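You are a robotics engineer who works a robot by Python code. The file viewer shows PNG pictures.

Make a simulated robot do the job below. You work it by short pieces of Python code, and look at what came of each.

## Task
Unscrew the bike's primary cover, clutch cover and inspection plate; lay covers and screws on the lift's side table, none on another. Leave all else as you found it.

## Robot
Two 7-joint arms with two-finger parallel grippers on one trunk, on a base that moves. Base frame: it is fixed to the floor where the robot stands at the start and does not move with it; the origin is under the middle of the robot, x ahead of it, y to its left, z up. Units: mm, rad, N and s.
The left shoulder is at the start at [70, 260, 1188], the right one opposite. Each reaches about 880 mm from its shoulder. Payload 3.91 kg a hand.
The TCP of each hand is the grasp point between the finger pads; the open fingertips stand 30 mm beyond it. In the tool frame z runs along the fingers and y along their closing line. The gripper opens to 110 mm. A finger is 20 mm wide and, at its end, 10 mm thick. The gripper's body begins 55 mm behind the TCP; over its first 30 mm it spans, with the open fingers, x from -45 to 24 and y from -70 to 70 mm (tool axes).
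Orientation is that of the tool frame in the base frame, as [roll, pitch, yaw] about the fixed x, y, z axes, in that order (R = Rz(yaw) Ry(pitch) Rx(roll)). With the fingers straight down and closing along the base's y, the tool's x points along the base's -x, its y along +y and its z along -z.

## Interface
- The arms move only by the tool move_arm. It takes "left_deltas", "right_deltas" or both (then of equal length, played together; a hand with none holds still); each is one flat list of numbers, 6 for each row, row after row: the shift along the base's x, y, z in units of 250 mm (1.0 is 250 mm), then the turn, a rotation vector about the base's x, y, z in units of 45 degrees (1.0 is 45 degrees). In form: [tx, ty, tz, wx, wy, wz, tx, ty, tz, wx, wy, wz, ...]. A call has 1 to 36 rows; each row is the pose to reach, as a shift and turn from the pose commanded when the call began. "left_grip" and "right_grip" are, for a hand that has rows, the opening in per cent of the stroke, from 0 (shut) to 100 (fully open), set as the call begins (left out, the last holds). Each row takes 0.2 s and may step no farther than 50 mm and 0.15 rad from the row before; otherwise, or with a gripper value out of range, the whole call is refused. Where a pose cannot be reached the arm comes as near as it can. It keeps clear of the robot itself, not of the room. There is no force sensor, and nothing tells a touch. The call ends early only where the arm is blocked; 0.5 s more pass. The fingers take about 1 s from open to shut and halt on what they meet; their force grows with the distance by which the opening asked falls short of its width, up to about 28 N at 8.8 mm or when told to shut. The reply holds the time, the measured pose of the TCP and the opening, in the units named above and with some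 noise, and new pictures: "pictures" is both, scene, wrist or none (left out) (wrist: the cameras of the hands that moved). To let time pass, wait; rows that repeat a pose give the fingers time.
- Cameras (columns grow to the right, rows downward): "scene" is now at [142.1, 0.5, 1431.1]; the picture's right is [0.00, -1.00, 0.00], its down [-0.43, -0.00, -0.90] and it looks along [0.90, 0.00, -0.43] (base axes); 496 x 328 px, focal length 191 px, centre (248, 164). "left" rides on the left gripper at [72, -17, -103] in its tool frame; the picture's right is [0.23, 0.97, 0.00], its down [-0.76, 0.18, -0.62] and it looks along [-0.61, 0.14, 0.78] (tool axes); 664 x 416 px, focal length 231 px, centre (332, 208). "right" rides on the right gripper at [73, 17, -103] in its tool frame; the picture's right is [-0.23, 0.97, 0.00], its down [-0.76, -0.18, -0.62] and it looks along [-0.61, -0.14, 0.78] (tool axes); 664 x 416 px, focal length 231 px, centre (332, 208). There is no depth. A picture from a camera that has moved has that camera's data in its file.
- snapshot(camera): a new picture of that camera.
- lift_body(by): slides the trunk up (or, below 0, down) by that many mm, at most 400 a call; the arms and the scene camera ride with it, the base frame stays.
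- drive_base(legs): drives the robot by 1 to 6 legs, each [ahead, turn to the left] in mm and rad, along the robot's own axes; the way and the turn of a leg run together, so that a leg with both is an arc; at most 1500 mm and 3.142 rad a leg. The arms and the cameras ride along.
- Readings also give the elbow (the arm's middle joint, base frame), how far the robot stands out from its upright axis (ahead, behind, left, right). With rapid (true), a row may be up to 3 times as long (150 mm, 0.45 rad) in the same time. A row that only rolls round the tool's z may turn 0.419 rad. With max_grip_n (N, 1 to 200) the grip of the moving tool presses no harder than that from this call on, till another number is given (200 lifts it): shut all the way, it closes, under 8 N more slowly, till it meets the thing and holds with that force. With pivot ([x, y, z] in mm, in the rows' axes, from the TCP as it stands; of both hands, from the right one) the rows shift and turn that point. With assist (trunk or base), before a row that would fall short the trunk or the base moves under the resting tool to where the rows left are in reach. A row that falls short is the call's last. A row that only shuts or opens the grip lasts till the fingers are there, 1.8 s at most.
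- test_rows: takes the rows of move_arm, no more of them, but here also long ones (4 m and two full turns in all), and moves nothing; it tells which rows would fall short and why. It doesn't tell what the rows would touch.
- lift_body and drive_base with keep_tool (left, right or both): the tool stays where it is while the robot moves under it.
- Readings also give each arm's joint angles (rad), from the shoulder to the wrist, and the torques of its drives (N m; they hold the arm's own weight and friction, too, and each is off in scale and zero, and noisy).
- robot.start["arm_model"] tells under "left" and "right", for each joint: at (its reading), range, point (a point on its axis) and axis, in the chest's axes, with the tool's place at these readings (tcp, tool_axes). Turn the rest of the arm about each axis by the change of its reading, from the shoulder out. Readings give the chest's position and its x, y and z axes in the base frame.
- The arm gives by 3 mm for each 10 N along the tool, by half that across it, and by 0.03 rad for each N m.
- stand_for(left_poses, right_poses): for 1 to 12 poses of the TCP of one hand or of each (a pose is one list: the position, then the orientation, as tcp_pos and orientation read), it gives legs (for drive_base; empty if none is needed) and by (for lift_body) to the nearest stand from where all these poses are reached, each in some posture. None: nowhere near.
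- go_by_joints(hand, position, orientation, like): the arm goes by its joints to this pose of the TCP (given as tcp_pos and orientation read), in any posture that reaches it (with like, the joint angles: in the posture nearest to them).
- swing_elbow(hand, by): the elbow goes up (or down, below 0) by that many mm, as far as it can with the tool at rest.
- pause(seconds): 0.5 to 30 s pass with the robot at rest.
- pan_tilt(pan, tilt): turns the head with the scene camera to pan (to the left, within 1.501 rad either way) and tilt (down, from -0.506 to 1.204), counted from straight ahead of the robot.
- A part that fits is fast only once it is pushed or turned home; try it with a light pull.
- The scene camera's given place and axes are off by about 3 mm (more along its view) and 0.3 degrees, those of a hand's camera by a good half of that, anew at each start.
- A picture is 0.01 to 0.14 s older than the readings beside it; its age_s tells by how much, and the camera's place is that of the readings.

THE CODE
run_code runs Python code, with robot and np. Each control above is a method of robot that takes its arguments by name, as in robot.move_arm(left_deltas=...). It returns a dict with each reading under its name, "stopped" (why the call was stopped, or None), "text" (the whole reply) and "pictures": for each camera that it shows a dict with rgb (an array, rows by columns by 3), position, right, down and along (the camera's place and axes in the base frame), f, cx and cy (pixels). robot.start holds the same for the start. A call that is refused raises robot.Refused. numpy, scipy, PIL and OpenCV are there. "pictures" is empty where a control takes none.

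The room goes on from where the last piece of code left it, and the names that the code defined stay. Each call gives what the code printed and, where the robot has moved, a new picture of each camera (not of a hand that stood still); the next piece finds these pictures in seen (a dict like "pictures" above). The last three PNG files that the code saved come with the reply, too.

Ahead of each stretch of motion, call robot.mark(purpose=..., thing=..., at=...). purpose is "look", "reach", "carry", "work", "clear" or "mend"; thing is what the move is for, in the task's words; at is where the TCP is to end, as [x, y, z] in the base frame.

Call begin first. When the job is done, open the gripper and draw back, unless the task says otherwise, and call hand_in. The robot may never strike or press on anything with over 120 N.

Request:
begin()

```text
The code runs in /workdir/runs/start0.
time: 0.0
left_tcp_pos: [355.0, 156.1, 1236.4]
left_orientation: [-3.141, 0.0, 3.141]
left_gripper_width: 110.1
left_joint angles: [2.478, 0.452, -1.569, 2.11, -1.459, 0.904, -2.998]
left_joint torques: [12.51, -1.1, 5.66, -5.73, -0.07, 0.05, 0.01]
left_elbow: [286.2, 400.2, 1465.2]
right_tcp_pos: [365.9, -124.9, 1255.5]
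right_orientation: [3.14, 0.0, -3.142]
right_gripper_width: 109.9
right_joint angles: [2.655, 0.347, -1.827, 2.005, -1.216, 0.97, -3.007]
right_joint torques: [9.34, -0.78, 2.29, -5.61, 0.07, 0.04, 0.26]
right_elbow: [248.4, -361.8, 1507.8]
trunk travel left (down, up): [-698.0, 242.0]
robot x, y, heading: [-2.7, -0.9, -0.002]
stands out: [413.0, 284.0, 457.0, 427.0]
chest position: [-0.5, -0.1, 1188.4]
chest axes: [[1.0, 0.0, -0.0001], [0.0, 1.0, 0.0], [0.0001, 0.0, 1.0]]
head pan, tilt: [0.005, 0.449]
at 0 s; pictures: scene, right, left
```

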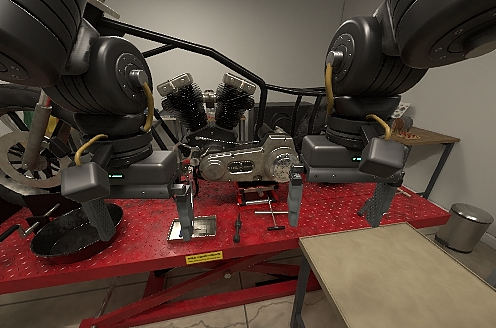

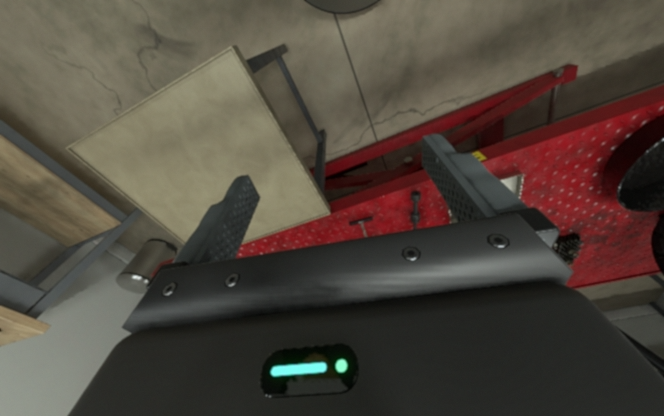

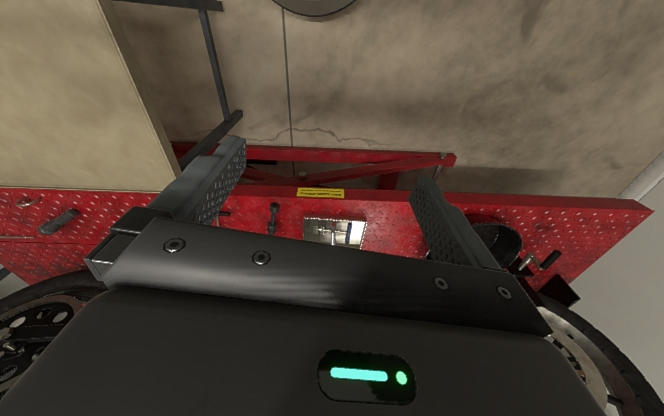

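```python
import json, os
from PIL import Image
print(robot.start.keys())
for k,v in robot.start.items():
    if k not in ('pictures','text'): print(k, v)
for c,p in robot.start['pictures'].items():
    print(c,{k:v for k,v in p.items() if k!='rgb'})
def up(p,name,box=None,s=3):
    im=Image.fromarray(np.asarray(p['rgb']).astype(np.uint8))
    if box: im=im.crop(box)
    im=im.resize((im.width*s,im.height*s),Image.BICUBIC); im.save(name)
up(robot.start['pictures']['scene'],'a.png',None,3)
up(robot.start['pictures']['scene'],'b.png',(150,110,350,270),7)
print([m for m in dir(robot) if not m.startswith('_')])
```

```text
dict_keys(['stopped', 'text', 'time', 'left_tcp_pos', 'left_orientation', 'left_gripper_width', 'left_joint angles', 'left_joint torques', 'left_elbow', 'right_tcp_pos', 'right_orientation', 'right_gripper_width', 'right_joint angles', 'right_joint torques', 'right_elbow', 'trunk travel left (down, up)', 'robot x, y, heading', 'stands out', 'chest position', 'chest axes', 'head pan, tilt', 'pictures', 'arm_model'])
stopped None
time 0.0
left_tcp_pos [355.0, 156.1, 1236.4]
left_orientation [-3.141, 0.0, 3.141]
left_gripper_width 110.1
left_joint angles [2.478, 0.452, -1.569, 2.11, -1.459, 0.904, -2.998]
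left_joint torques [12.51, -1.1, 5.66, -5.73, -0.07, 0.05, 0.01]
left_elbow [286.2, 400.2, 1465.2]
right_tcp_pos [365.9, -124.9, 1255.5]
right_orientation [3.14, 0.0, -3.142]
right_gripper_width 109.9
right_joint angles [2.655, 0.347, -1.827, 2.005, -1.216, 0.97, -3.007]
right_joint torques [9.34, -0.78, 2.29, -5.61, 0.07, 0.04, 0.26]
right_elbow [248.4, -361.8, 1507.8]
trunk travel left (down, up) [-698.0, 242.0]
robot x, y, heading [-2.7, -0.9, -0.002]
stands out [413.0, 284.0, 457.0, 427.0]
chest position [-0.5, -0.1, 1188.4]
chest axes [[1.0, 0.0, -0.0001], [0.0, 1.0, 0.0], [0.0001, 0.0, 1.0]]
head pan, tilt [0.005, 0.449]
arm_model {'left': {'at': [2.47802, 0.45187, -1.56888, 2.11063, -1.45997, 0.90338, -2.99865], 'range': [[-1.15192, 2.96706], [-0.40143, 2.56563], [-2.56563, 2.56563], [0.03491, 2.51327], [-1.46608, 1.46608], [-2.00713, 2.00713], [-3.00197, 3.00197]], 'point': [[69.8, 187.8, 0.1], [69.8, 260.1, 0.1], [132.7, 309.7, 80.5], [287.8, 397.5, 279.0], [293.9, 163.6, 287.5], [354.2, 154.9, 239.5], [354.2, 154.9, 184.5]], 'axis': [[0.0, -1.0, 0.0], [-0.7878, 0.0, 0.6159], [-0.5541, -0.4367, -0.7087], [0.7884, -0.0017, -0.6152], [-0.6127, 0.0877, -0.7854], [0.1422, 0.9898, -0.0004], [0.0001, 0.0004, 1.0]], 'slides': [False, False, False, False, False, False, False], 'tcp': [354.2, 154.8, 49.5], 'tool_axes': [[-1.0, -0.0002, 0.0001], [-0.0002, 1.0, -0.0004], [-0.0001, -0.0004, -1.0]]}, 'right': {'at': [2.65517, 0.34767, -1.82788, 2.00591, -1.21649, 0.97128, -3.00755], 'range': [[-1.15192, 2.96706], [-0.40143, 2.56563], [-2.56563, 2.56563], [0.03491, 2.51327], [-1.46608, 1.46608], [-2.00713, 2.00713], [-3.00197, 3.00197]], 'point': [[69.8, -187.8, 0.1], [69.8, -260.2, 0.1], [119.7, -298.9, 94.4], [247.9, -360.9, 319.9], [301.9, -133.9, 300.6], [365.4, -125.3, 256.9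], [365.5, -125.2, 201.9]], 'axis': [[0.0, -1.0, 0.0], [0.8841, 0.0, -0.4674], [0.4394, -0.3407, 0.8312], [-0.8145, 0.239, 0.5286], [0.5581, 0.0742, 0.8264], [-0.1341, 0.991, 0.0016], [0.0013, 0.0018, -1.0]], 'slides': [False, False, False, False, False, False, False], 'tcp': [365.6, -124.9, 66.9], 'tool_axes': [[-1.0, -0.0005, -0.0013], [-0.0005, 1.0, 0.0018], [0.0013, 0.0018, -1.0]]}}
scene {'position': array([1.4210e+02, 5.0000e-01, 1.4311e+03]), 'right': array([ 0.0048, -1.    ,  0.    ]), 'down': array([-0.4344, -0.0021, -0.9007]), 'along': array([ 0.9007,  0.0043, -0.4344]), 'f': 191.2, 'cx': 248.0, 'cy': 164.0, 'age_s': 0.02}
right {'position': array([ 293.2, -109. , 1359.1]), 'right': array([0.2268, 0.9739, 0.0036]), 'down': array([ 0.7611, -0.1795,  0.6232]), 'along': array([ 0.6077, -0.1386, -0.782 ]), 'f': 231.4, 'cx': 332.0, 'cy': 208.0, 'age_s': 0.041}
left {'position': array([ 283.3,  137. , 1342.7]), 'right': array([-2.266e-01,  9.740e-01,  8.000e-04]), 'down': array([0.7619, 0.1768, 0.6231]), 'along': array([ 0.6067,  0.1418, -0.7821]), 'f': 231.4, 'cx': 332.0, 'cy': 208.0, 'age_s': 0.026}
['Refused', 'start']
at 0 s; pictures: a.png, b.png
```

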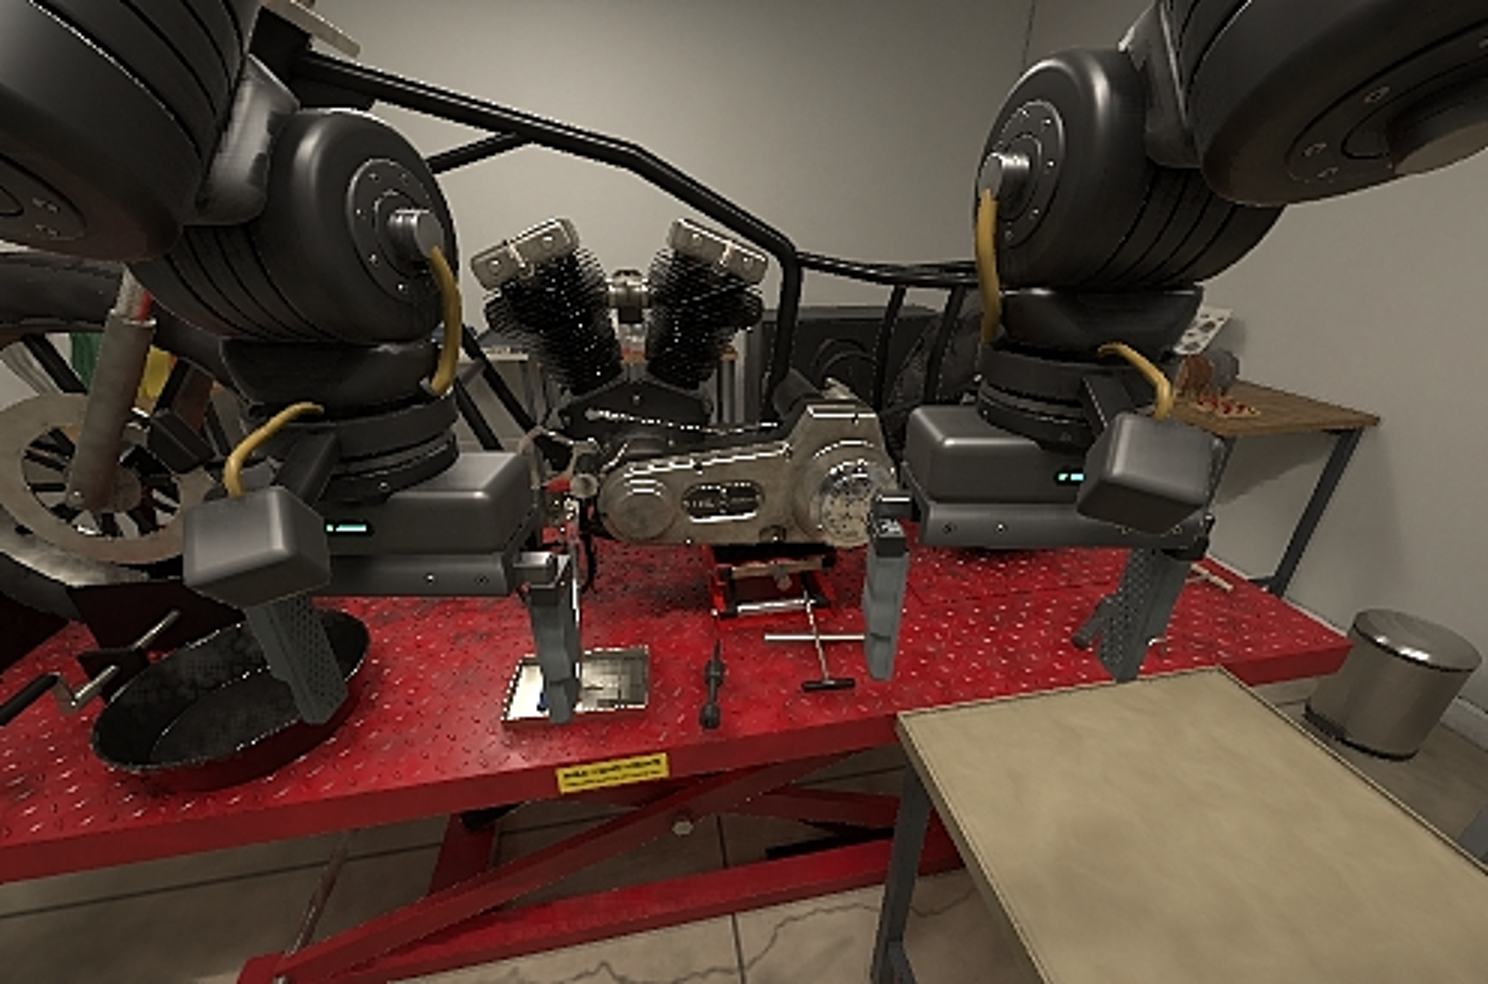

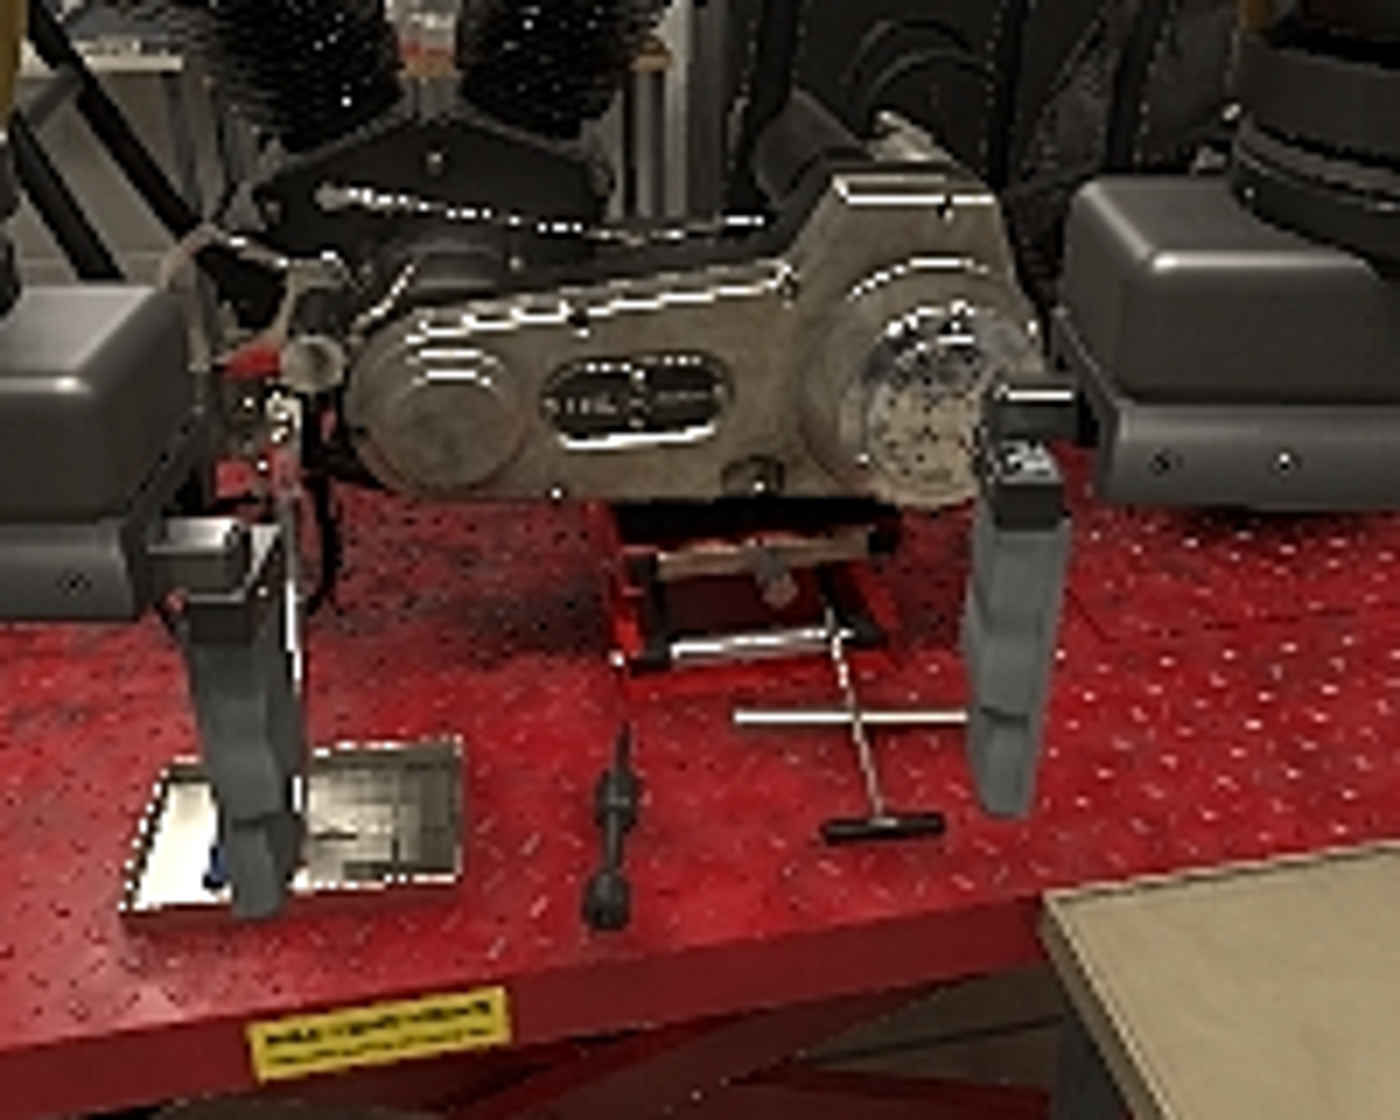

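```python
from scipy.spatial.transform import Rotation as Rot
import cv2
def ray(p,u,v):
    d=np.array(p['along'])+np.array(p['right'])*(u-p['cx'])/p['f']+np.array(p['down'])*(v-p['cy'])/p['f']
    return np.array(p['position'],float), d/np.linalg.norm(d)
def tri(obs):
    A=np.zeros((3,3));b=np.zeros(3)
    for p,u,v in obs:
        o,d=ray(p,u,v);M=np.eye(3)-np.outer(d,d);A+=M;b+=M@o
    X=np.linalg.solve(A,b)
    return X,[np.round(proj(p,X)-[u,v],1) for p,u,v in obs]
def proj(p,X):
    d=np.asarray(X,float)-p['position']
    z=d@p['along']
    return np.stack([p['cx']+p['f']*(d@p['right'])/z,p['cy']+p['f']*(d@p['down'])/z],-1)
def onplane(p,u,v,n,c):
    o,d=ray(p,u,v);n=np.array(n,float);return o+d*(c-o@n)/(d@n)
def onz(p,u,v,z): return onplane(p,u,v,[0,0,1],z)
r=robot.snapshot(camera='scene'); print(r.keys(), r['text'])
def avg(cam,n=6):
    ps=[robot.snapshot(camera=cam)['pictures'][cam] for i in range(n)]
    q=dict(ps[-1]); q['rgb']=np.mean([np.asarray(p['rgb'],float) for p in ps],0)
    for k in ('position','right','down','along'): q[k]=np.mean([p[k] for p in ps],0)
    return q
S0=robot.start['pictures']
up(S0['left'],'a.png',(100,100,500,320),4)
up(S0['right'],'b.png',(200,100,600,320),4)
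```

```text
dict_keys(['stopped', 'text', 'taken', 'pictures']) taken
at 0 s; pictures: a.png, b.png
```

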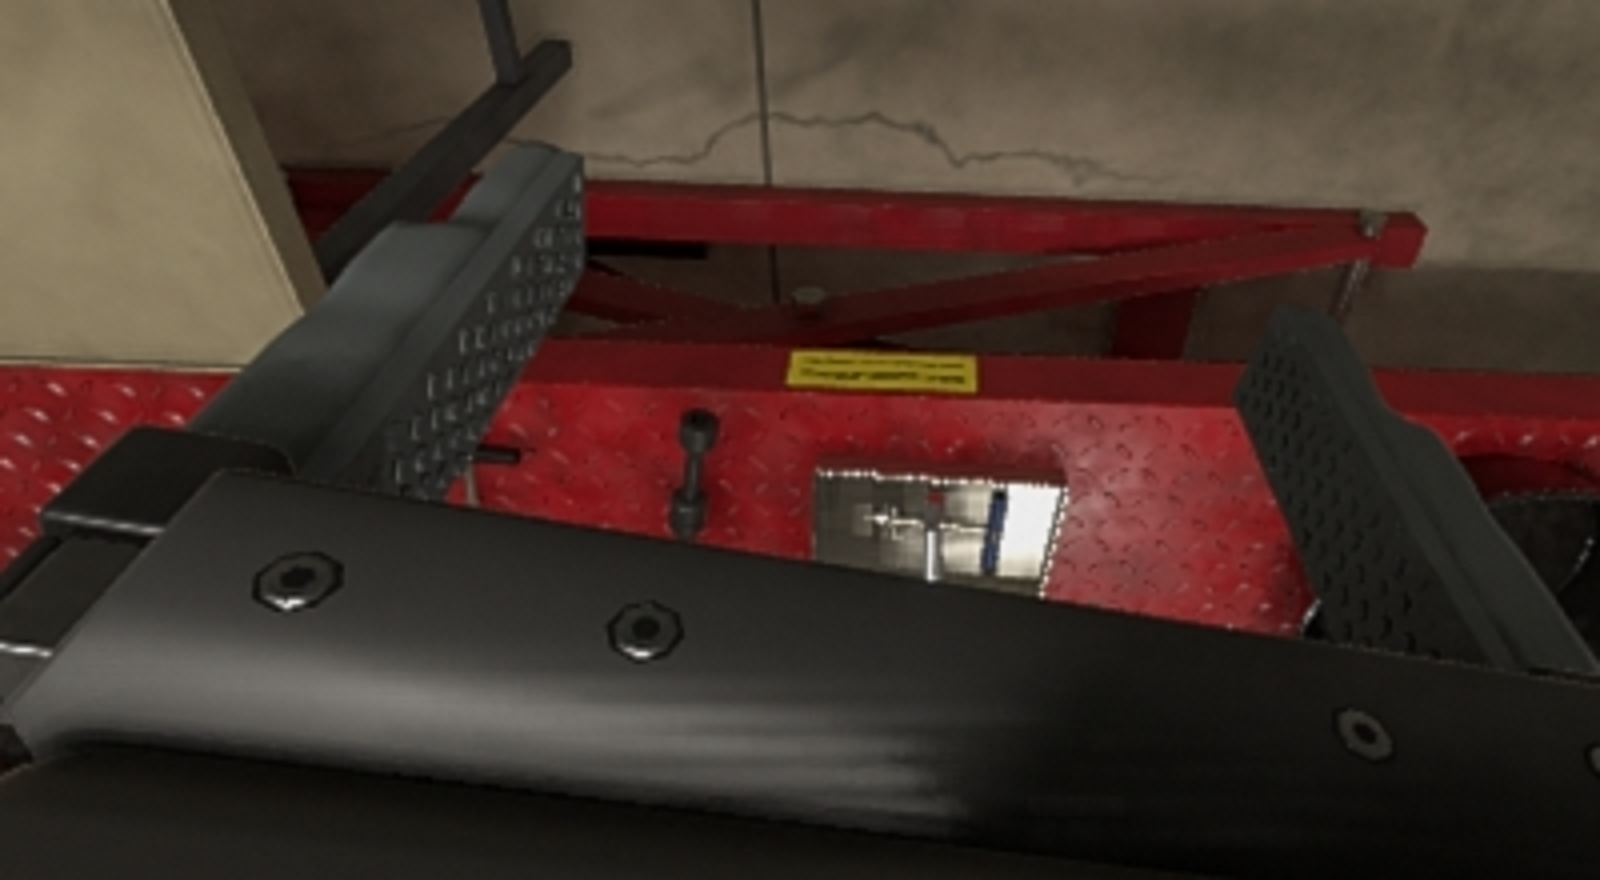

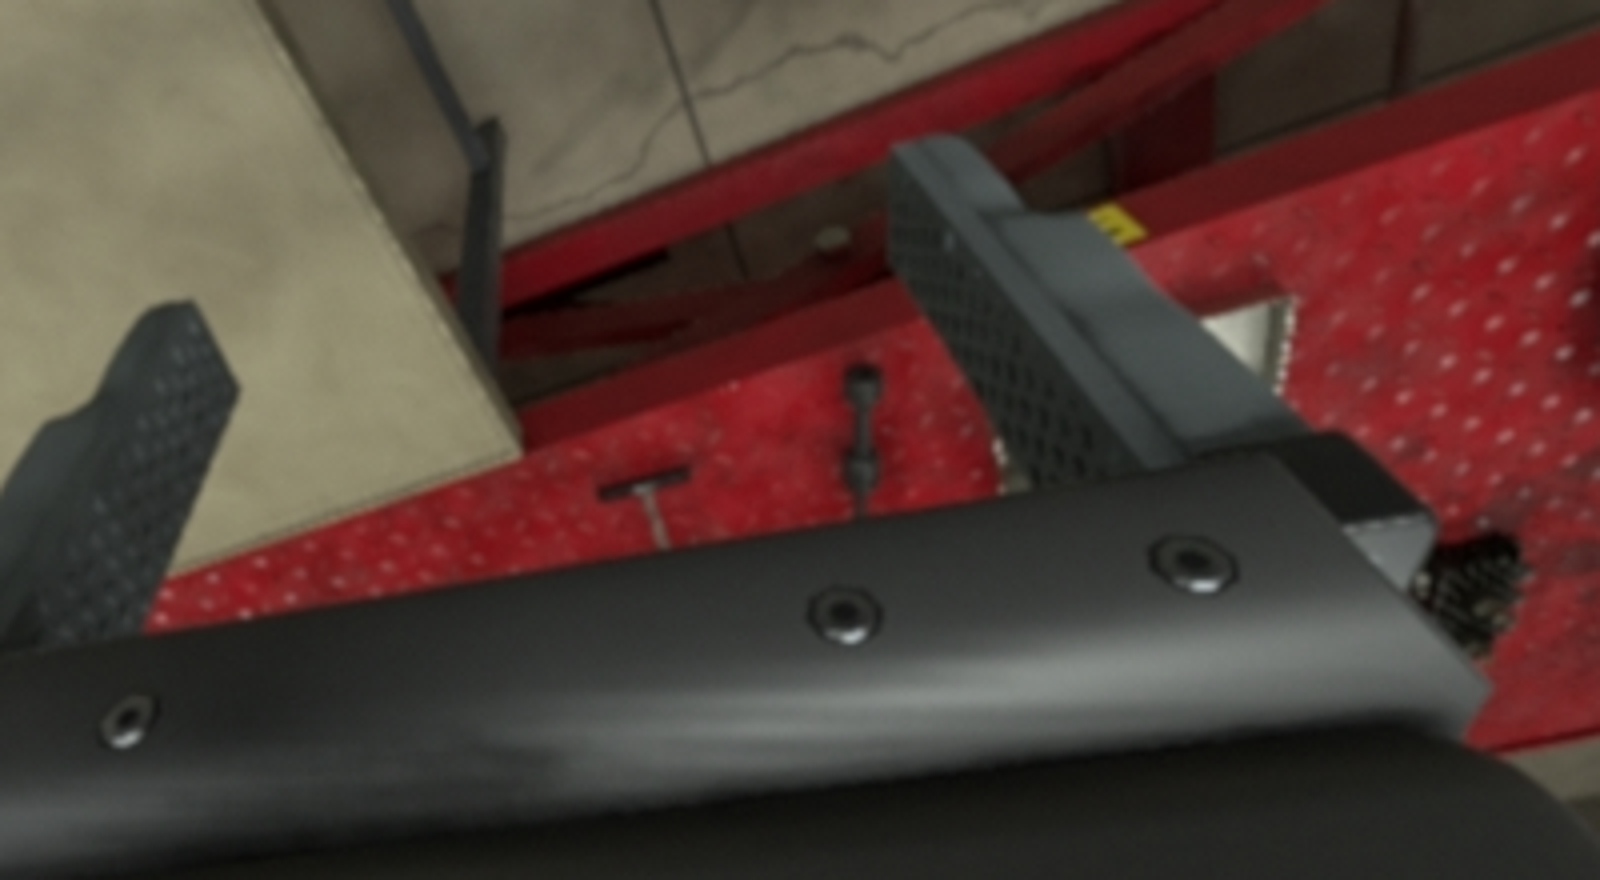

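```python
s,l,r_=S0['scene'],S0['left'],S0['right']
print('knob',tri([(s,150+605/7,110+900/7),(l,100+698/4,100+430/4),(r_,200+862/4,100+385/4)]))
print('tablecorner',tri([(s,150+1042/7,110+897/7),(r_,200+522/4,100+455/4)]))
print('T end',tri([(s,150+825/7,110+832/7),(l,100+518/4,100+457/4),(r_,200+690/4,100+475/4)]))
print('tray corner',tri([(s,150+122/7,110+912/7),(l,100+1068/4,100+485/4),(r_,200+1295/4,100+297/4)]))
print('label',tri([(s,150+248/7,110+1025/7),(l,100+977/4,100+392/4),(r_,200+1143/4,100+235/4)]))
print('label2',tri([(s,150+505/7,110+988/7),(l,100+787/4,100+385/4)]))
print('tablecorner2',tri([(s,1220/3,668/3),(r_,212,268)]))
```

```text
knob (array([790.2542679 ,  59.05891444, 738.33293624]), [array([-0.4, -0.6]), array([-0. , -0.7]), array([-0.5,  0. ])])
tablecorner (array([ 805.66776232, -234.06758746,  726.25841894]), [array([-0.5, -0.6]), array([-0.7, -0.7])])
T end (array([863.9513965 , -91.83933139, 728.05875488]), [array([-0.7, -0.8]), array([-0.1, -0.8]), array([-0.8, -0.2])])
tray corner (array([765.80733425, 369.32624249, 755.01967512]), [array([-1. , -1.1]), array([-0.7, -0.7]), array([-1.2, -0.5])])
label (array([721.96836933, 281.26849278, 704.40849828]), [array([-0.8, -0.8]), array([-0.3, -1.2]), array([-0.8,  0.4])])
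label2 (array([780.62920837, 125.12310362, 666.64531556]), [array([ 0.3, -0.6]), array([ 0.4, -0.7])])
tablecorner2 (array([-244.97753438,  423.6101344 , 1817.10925239]), [array([-0.7,  8.4]), array([-1.4,  7. ])])
at 0 s; pictures: none, as the robot has not moved
```

```python
for nm,(u,v) in dict(e1=(0,843/3),e2=(150,110+1052/7),e3=(150+1042/7,110+895/7),e4=(1350/3,645/3),t1=(898/3,713/3),t2=(1220/3,668/3),t3=(1488/3,870/3),t4=(1045/3,984/3),jack=(150+620/7,110+670/7),jack2=(150+890/7,110+650/7),drvtip=(150+627/7,110+722/7),Ttip=(150+828/7,110+605/7)).items():
    print(nm,onz(s,u,v,718).round())
for nm,(u,v) in dict(a=(236,45),b=(67,149),c=(330.5,213.7)).items(): print(nm,onz(r_,u,v,722).round())
for X in (950,1000,1050):
  print(X,[onplane(s,u,v,[1,0,0],X).round() for u,v in [(150+345/7,110+410/7),(150+640/7,110+400/7),(150+940/7,110+410/7),(150+900/7,110+180/7)]])
```

```text
e1 [597. 941. 718.]
e2 [688. 415. 718.]
e3 [ 811. -239.  718.]
e4 [  977. -1112.   718.]
t1 [ 812. -241.  718.]
t2 [ 916. -828.  718.]
t3 [ 573. -897.  718.]
t4 [ 456. -308.  718.]
jack [1053.   61.  718.]
jack2 [1081. -171.  718.]
drvtip [987.  52. 718.]
Ttip [1147. -124.  718.]
a [ 281. -326.  722.]
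b [ 397. -923.  722.]
c [ 813. -233.  722.]
950 [array([ 950.,  236., 1017.]), array([ 950.,   35., 1025.]), array([ 950., -168., 1018.]), array([ 950., -129., 1179.])]
1000 [array([1000.,  250.,  991.]), array([1000.,   38., 1000.]), array([1000., -178.,  992.]), array([1000., -137., 1164.])]
1050 [array([1050.,  265.,  966.]), array([1050.,   40.,  975.]), array([1050., -189.,  967.]), array([1050., -145., 1148.])]
at 0 s; pictures: none, as the robot has not moved
```

```python
for z in (0,150,300):
    print(z,onz(l,315,17,z).round(),onz(r_,345,12,z).round(), onz(l,272,0,z).round(), onz(l,356,0,z).round())
print(tri([(l,315,17),(r_,345,12)]))
print('leg',tri([(l,100+570/4,100+50/4),(r_,200+495/4,100+120/4)]), tri([(l,222,5),(r_,286,47)]))
sa=avg('scene',8)
up(sa,'a.png',(180,120,320,200),10)
up(avg('left',4),'b.png',(0,0,664,416),2)
```

```text
0 [278.  59.   0.] [268. -38.   0.] [ 264. -133.    0.] [182. 221.   0.]
150 [278.  67. 150.] [271. -46. 150.] [ 266. -103.  150.] [193. 212. 150.]
300 [279.  76. 300.] [274. -54. 300.] [268. -72. 300.] [204. 202. 300.]
(array([ 263.11689069,    7.46041042, -852.19490238]), [array([ 0.1, -2. ]), array([0.5, 1.9])])
leg (array([ 773.3642749 , -264.73047767,  -13.57471661]), [array([-0., -1.]), array([0.3, 0.9])]) (array([ 329.39556186, -337.46857746,   18.70671468]), [array([-0.,  0.]), array([-0., -0.])])
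at 0 s; pictures: a.png, b.png
```

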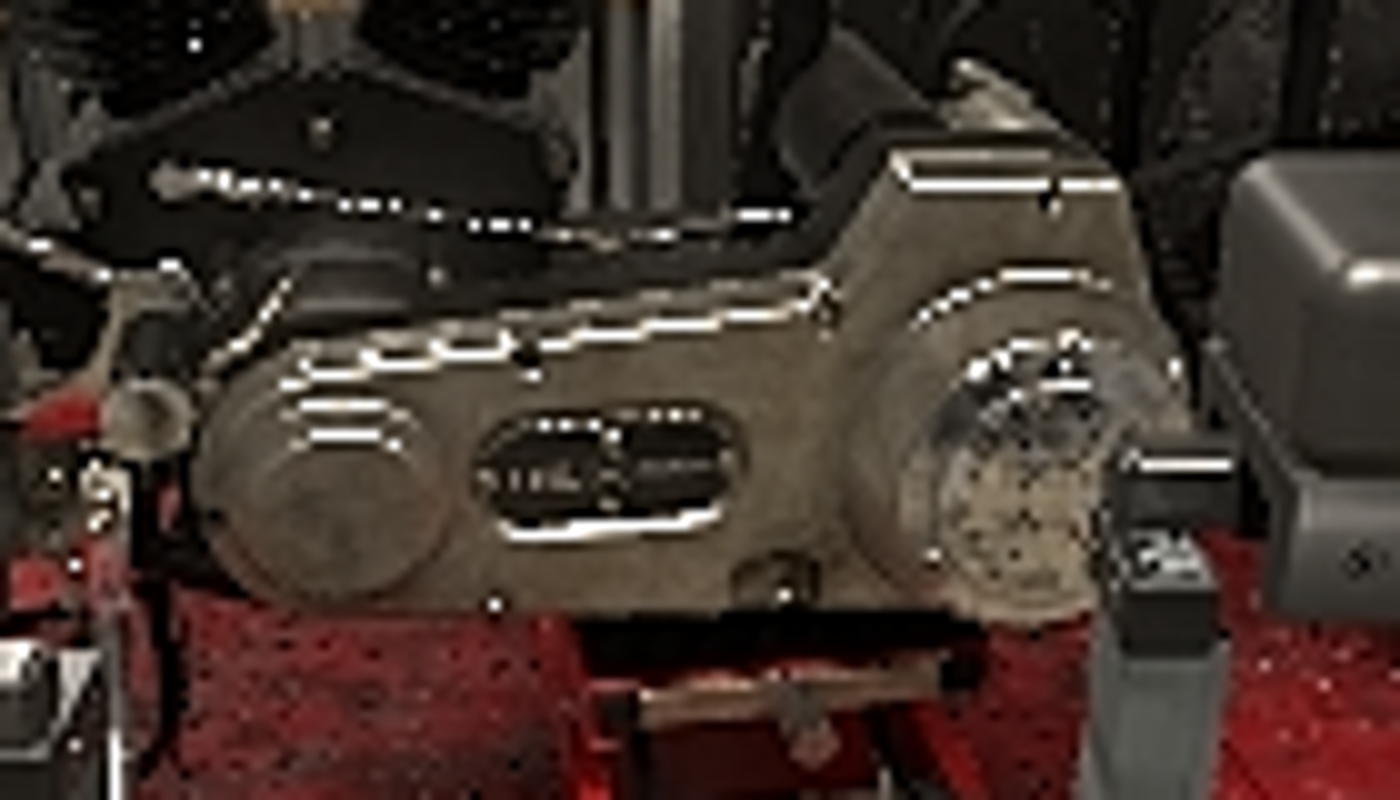

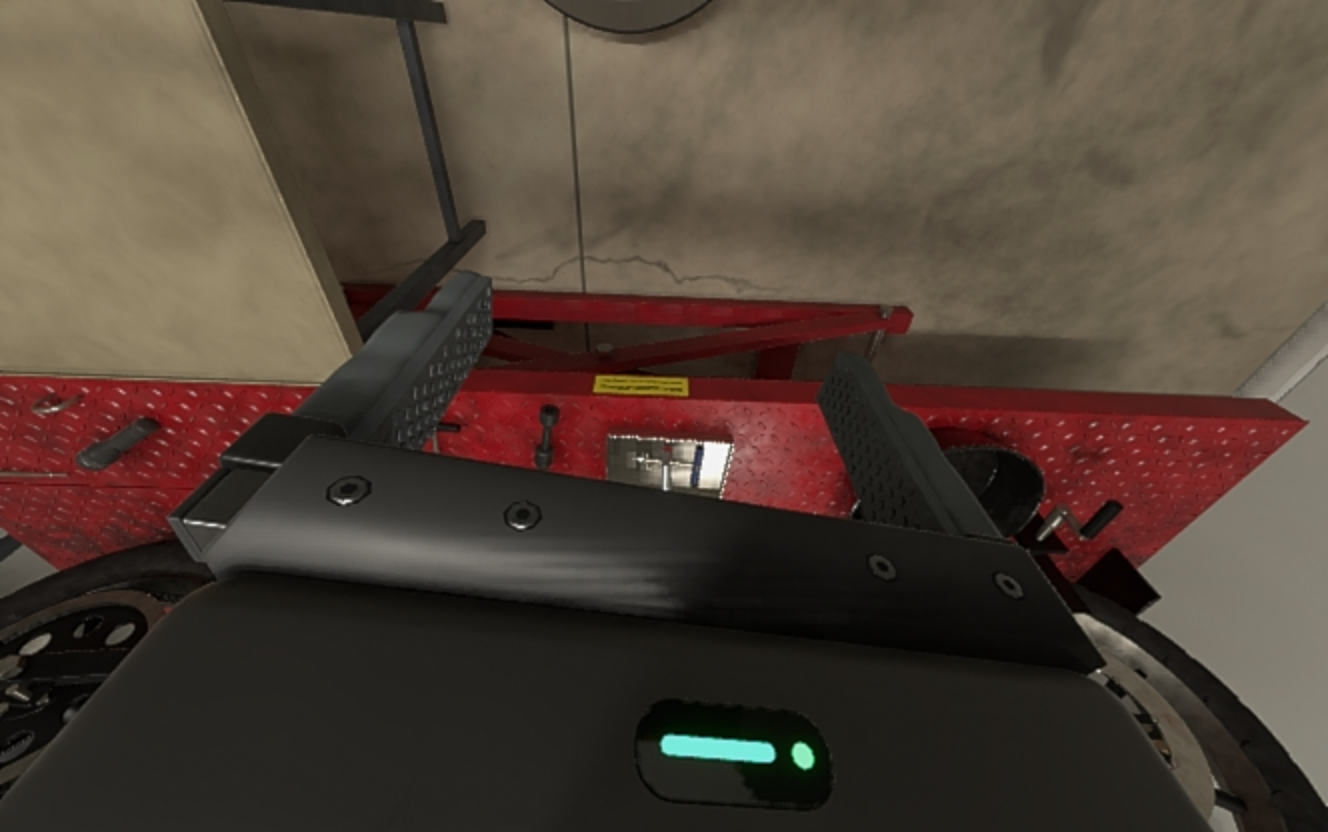

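```python
from scipy.optimize import least_squares
AM=robot.start['arm_model']
def rv(v): return Rot.from_rotvec(v).as_matrix()
def fk_chest(h,q,pts=False):
    m=AM[h];R=np.eye(3);t=np.zeros(3);P=[];Ax=[]
    for i in range(7):
        p=np.array(m['point'][i]);a=np.array(m['axis'][i]);a=a/np.linalg.norm(a)
        P.append(R@p+t);Ax.append(R@a)
        Ri=rv(a*(q[i]-m['at'][i]))
        t=R@(p-Ri@p)+t;R=R@Ri
    T=R@np.array(m['tcp'])+t; Rt=R@np.array(m['tool_axes']).T
    return (T,Rt,np.array(P),np.array(Ax)) if pts else (T,Rt)
for h in ('left','right'):
    T,R,P,A=fk_chest(h,np.zeros(7),True);print(h,T.round(),R.round(2),P.round(),A.round(2))
TH=np.radians(10.5)
N=np.array([np.cos(TH),np.sin(TH),0]);M=np.array([-np.sin(TH),np.cos(TH),0]);Z=np.array([0,0,1.])
def ik(h,T,R,q0,w=0.02,qn=None):
    lo,hi=np.array(AM[h]['range']).T
    qn=q0 if qn is None else qn
    def f(q):
        t,r=fk_chest(h,q)
        return np.r_[(t-T)/100,Rot.from_matrix(r@R.T).as_rotvec()*2,w*(q-qn)]
    s=least_squares(f,np.clip(q0,lo+1e-3,hi-1e-3),bounds=(lo,hi))
    return s.x,np.linalg.norm(s.fun[:3])*100,np.linalg.norm(s.fun[3:6])/2
Rfwd=np.array([[0,0,1],[0,-1,0],[1,0,0.]]).T  # x up, z ahead
print(Rfwd, np.linalg.det(Rfwd))
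for h,y in (('left',0),('right',-100),('right',-400),('right',50)):
  for x in (500,600,750):
    for z in (-250,-100):
        q,e,er=ik(h,np.array([x,y,z]),Rfwd,np.array([0.5,0.6,0,1.5,0,0,0]),qn=np.array([0.5,0.6,0,1.5,0,0,0]))
        print(h,x,y,z,q.round(2),round(e,1),round(er,3),fk_chest(h,q,True)[2][3].round())
```

```text
left [  70.  260. -878.] [[-1.  0. -0.]
 [ 0.  1.  0.]
 [ 0.  0. -1.]] [[  70.  188.    0.]
 [  70.  260.    0.]
 [  70.  260. -113.]
 [ 101.  260. -378.]
 [  70.  260. -610.]
 [  70.  260. -688.]
 [  70.  260. -743.]] [[ 0. -1.  0.]
 [ 1.  0.  0.]
 [ 0. -0.  1.]
 [ 0. -1. -0.]
 [ 1.  0. -0.]
 [ 0. -1. -0.]
 [ 0. -0.  1.]]
right [  70. -260. -878.] [[-1.  0. -0.]
 [ 0.  1.  0.]
 [ 0.  0. -1.]] [[  70. -188.    0.]
 [  70. -260.    0.]
 [  70. -260. -113.]
 [ 101. -260. -378.]
 [  70. -260. -610.]
 [  70. -260. -688.]
 [  70. -260. -743.]] [[ 0. -1.  0.]
 [-1.  0. -0.]
 [ 0.  0. -1.]
 [-0. -1. -0.]
 [-1.  0. -0.]
 [-0. -1. -0.]
 [-0.  0. -1.]]
[[ 0.  0.  1.]
 [ 0. -1.  0.]
 [ 1.  0.  0.]] 1.0
left 500 0 -250 [ 0.56  0.12 -1.59  1.77  1.47 -0.45 -3.  ] 32.4 0.242 [ 271.  274. -322.]
left 500 0 -100 [ 1.59  0.14 -1.89  2.23 -0.06 -2.01 -1.2 ] 11.1 0.084 [449. 285.  -4.]
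left 600 0 -250 [ 0.75  0.04 -1.57  1.55  1.47 -0.73 -3.  ] 7.6 0.047 [ 329.  245. -277.]
left 600 0 -100 [ 1.28  0.13 -1.35  1.91 -1.05 -1.86 -0.77] 0.0 0.0 [ 435.  279. -101.]
left 750 0 -250 [ 0.96 -0.02 -1.51  1.03  0.92 -0.76 -2.38] 0.1 0.0 [ 380.  222. -215.]
left 750 0 -100 [ 1.69  0.06 -2.    1.41 -0.29 -1.29 -0.86] 0.0 0.0 [448. 256.  31.]
right 500 -100 -250 [ 0.58  0.41 -1.61  2.03  1.47 -0.48 -3.  ] 26.2 0.207 [ 265. -381. -302.]
right 500 -100 -100 [ 0.76  0.2  -0.76  2.45 -1.27 -2.01 -1.21] 0.1 0.001 [ 344. -314. -257.]
right 600 -100 -250 [ 0.75  0.3  -1.57  1.79  1.47 -0.74 -3.  ] 4.0 0.029 [ 323. -342. -271.]
right 600 -100 -100 [ 1.21  0.37 -1.21  2.11 -1.24 -1.8  -0.69] 0.0 0.0 [ 414. -369. -118.]
right 750 -100 -250 [ 0.83  0.2  -1.26  1.29  0.84 -0.64 -2.54] 0.0 0.0 [ 354. -307. -247.]
right 750 -100 -100 [ 1.77  0.28 -2.16  1.6  -0.03 -1.26 -0.97] 0.0 0.001 [ 437. -340.   55.]
right 500 -400 -250 [-0.28  0.68 -0.07  2.19  0.26 -0.39 -2.6 ] 0.0 0.0 [  19. -495. -294.]
right 500 -400 -100 [-0.01  0.68  0.35  2.47 -0.52 -0.82 -2.07] 0.0 0.001 [  97. -507. -288.]
right 600 -400 -250 [ 0.13  0.83 -0.48  1.93  0.41 -0.42 -2.45] 0.0 0.0 [ 133. -530. -260.]
right 600 -400 -100 [ 0.31  0.95 -0.28  2.17  0.03 -0.78 -2.18] 0.0 0.001 [ 168. -563. -206.]
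right 750 -400 -250 [ 0.68  0.74 -0.89  1.39  0.37 -0.31 -2.2 ] 0.0 0.0 [ 270. -497. -219.]
right 750 -400 -100 [ 0.85  0.85 -0.78  1.63  0.07 -0.58 -2.09] 0.0 0.0 [ 284. -531. -157.]
right 500 50 -250 [ 0.54 -0.05 -1.57  1.6   1.47 -0.43 -3.  ] 33.1 0.231 [ 263. -212. -323.]
right 500 50 -100 [ 1.56  0.01 -1.87  2.1  -0.03 -2.01 -1.25] 11.2 0.083 [ 448. -236.  -12.]
right 600 50 -250 [ 0.75 -0.1  -1.56  1.39  1.47 -0.73 -3.  ] 5.8 0.031 [ 324. -190. -273.]
right 600 50 -100 [ 1.33  0.01 -1.41  1.78 -0.98 -1.86 -0.77] 0.0 0.0 [ 439. -232.  -86.]
right 750 50 -250 [ 1.44 -0.19 -2.28  1.02 -0.08 -1.24 -0.8 ] 0.0 0.0 [ 431. -166.  -67.]
right 750 50 -100 [ 1.65 -0.05 -1.94  1.27 -0.33 -1.28 -0.88] 0.0 0.0 [ 446. -211.   18.]
at 0 s; pictures: none, as the robot has not moved
```

```python
robot.mark(purpose='reach',thing='work stand in front of the primary cover',at=[620,-40,1255])
r=robot.drive_base(legs=[[240,0.185]])
print(r['text'])
S1={c:avg(c,4) for c in ('scene','left','right')}
up(S1['scene'],'a.png',None,3)
up(S1['left'],'b.png',None,2)
```

```text
time: 2.5
left_tcp_pos: [553.1, 241.0, 1237.5]
left_orientation: [3.141, -0.001, -2.949]
left_gripper_width: 110.1
left_joint angles: [2.478, 0.452, -1.567, 2.112, -1.459, 0.904, -2.997]
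left_joint torques: [12.68, -1.25, 5.76, -5.47, -0.03, -0.01, 0.06]
left_elbow: [441.7, 468.6, 1465.1]
right_tcp_pos: [617.5, -30.7, 1254.4]
right_orientation: [3.139, 0.0, -2.952]
right_gripper_width: 109.9
right_joint angles: [2.655, 0.347, -1.827, 2.005, -1.216, 0.97, -3.007]
right_joint torques: [9.44, -0.78, 2.35, -5.45, 0.1, -0.03, 0.29]
right_elbow: [544.7, -286.6, 1509.3]
trunk travel left (down, up): [-698.0, 242.0]
robot x, y, heading: [236.8, 22.5, 0.193]
stands out: [412.0, 284.0, 457.0, 427.0]
chest position: [235.1, 21.3, 1188.6]
chest axes: [[0.9816, 0.191, 0.0009], [-0.191, 0.9816, 0.0002], [-0.0008, -0.0004, 1.0]]
head pan, tilt: [0.005, 0.449]
at 2 s; pictures: scene, right, left, a.png, b.png
```

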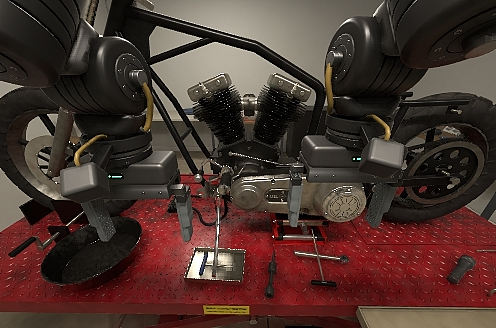

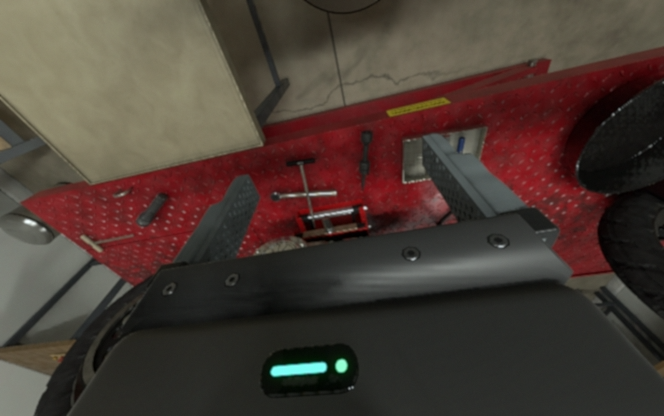

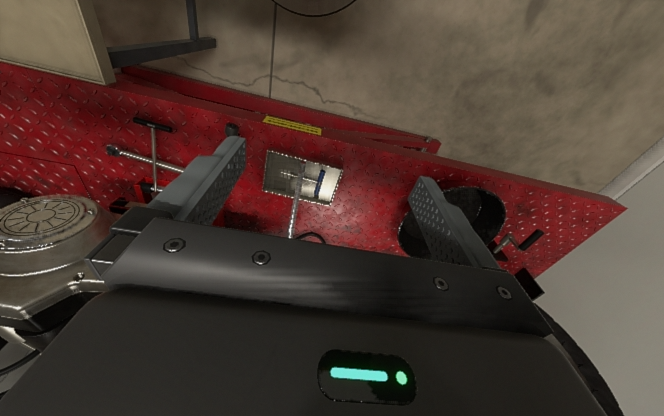

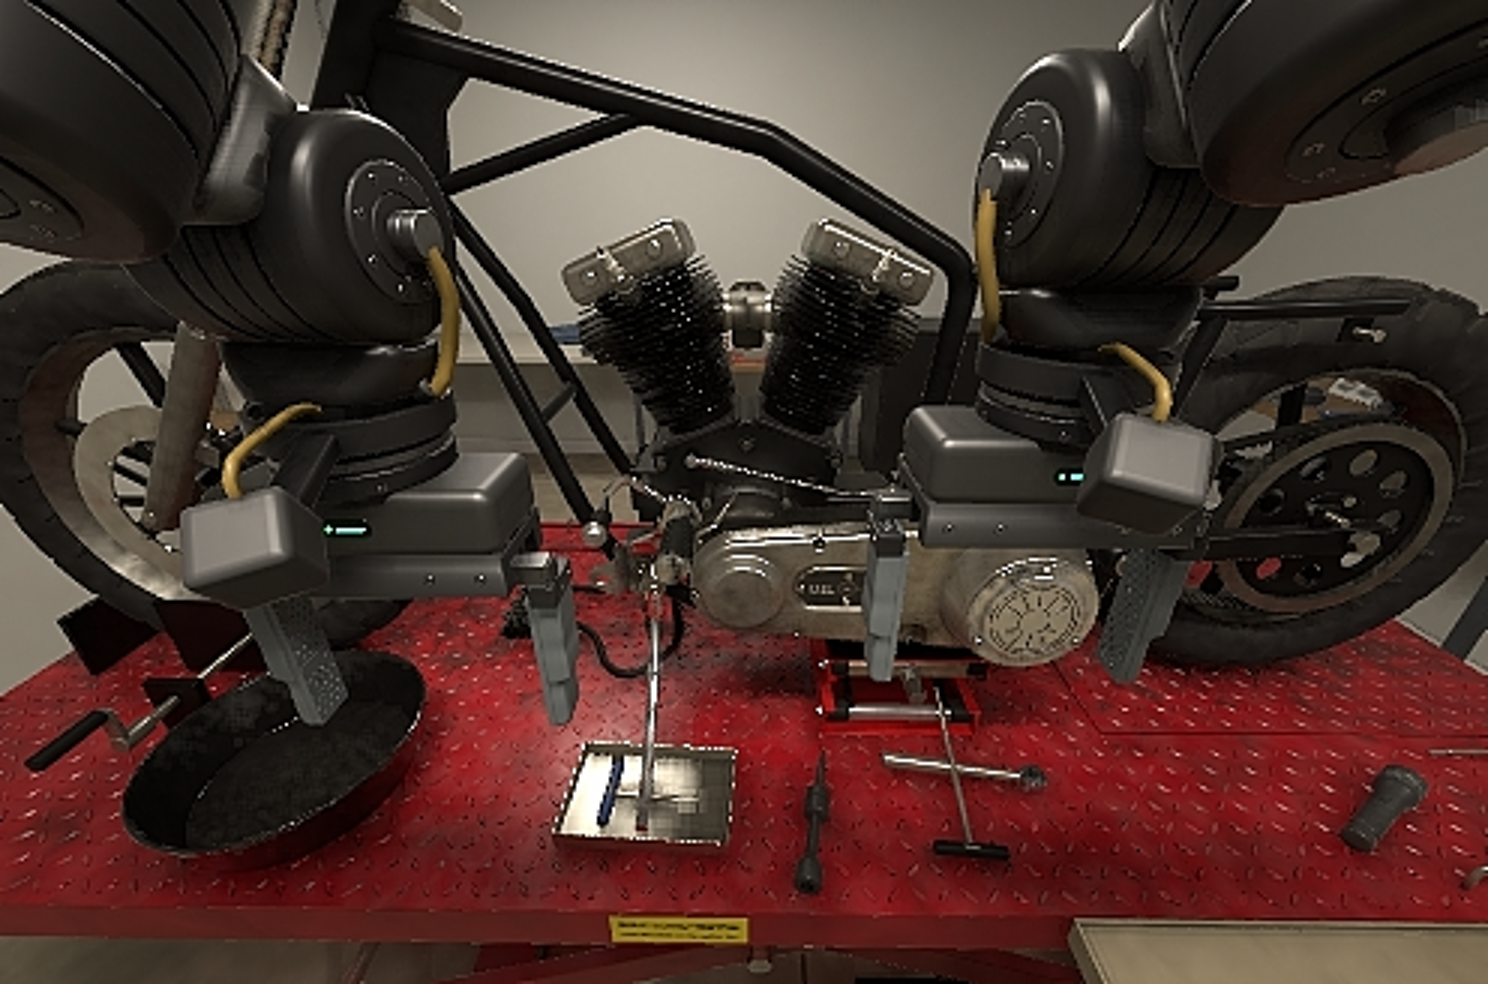

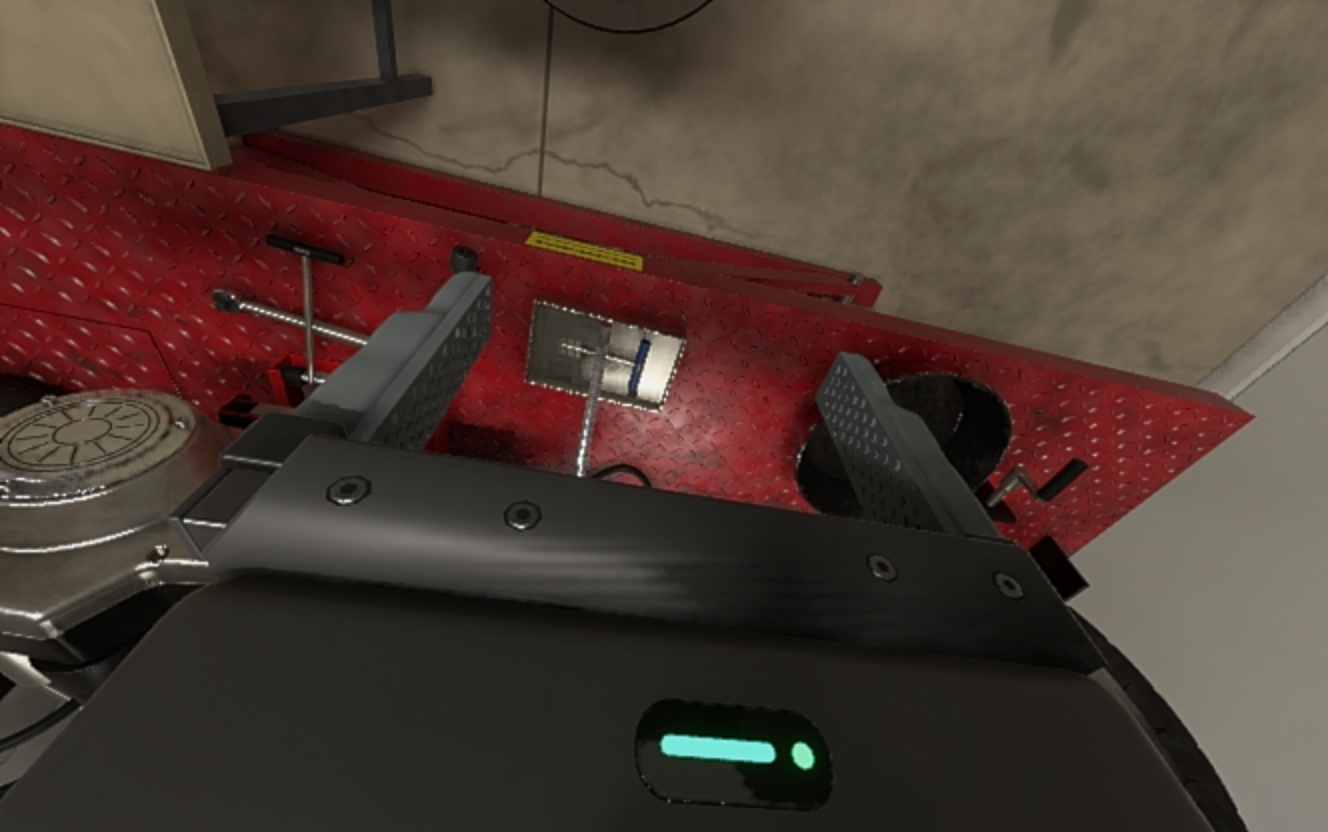

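```python
up(S1['scene'],'a.png',(175,225,365,310),8)
up(S1['left'],'b.png',(0,100,360,340),4)
up(S1['right'],'c.png',(60,100,500,280),4)
```

```text
at 2 s; pictures: a.png, b.png, c.png
```

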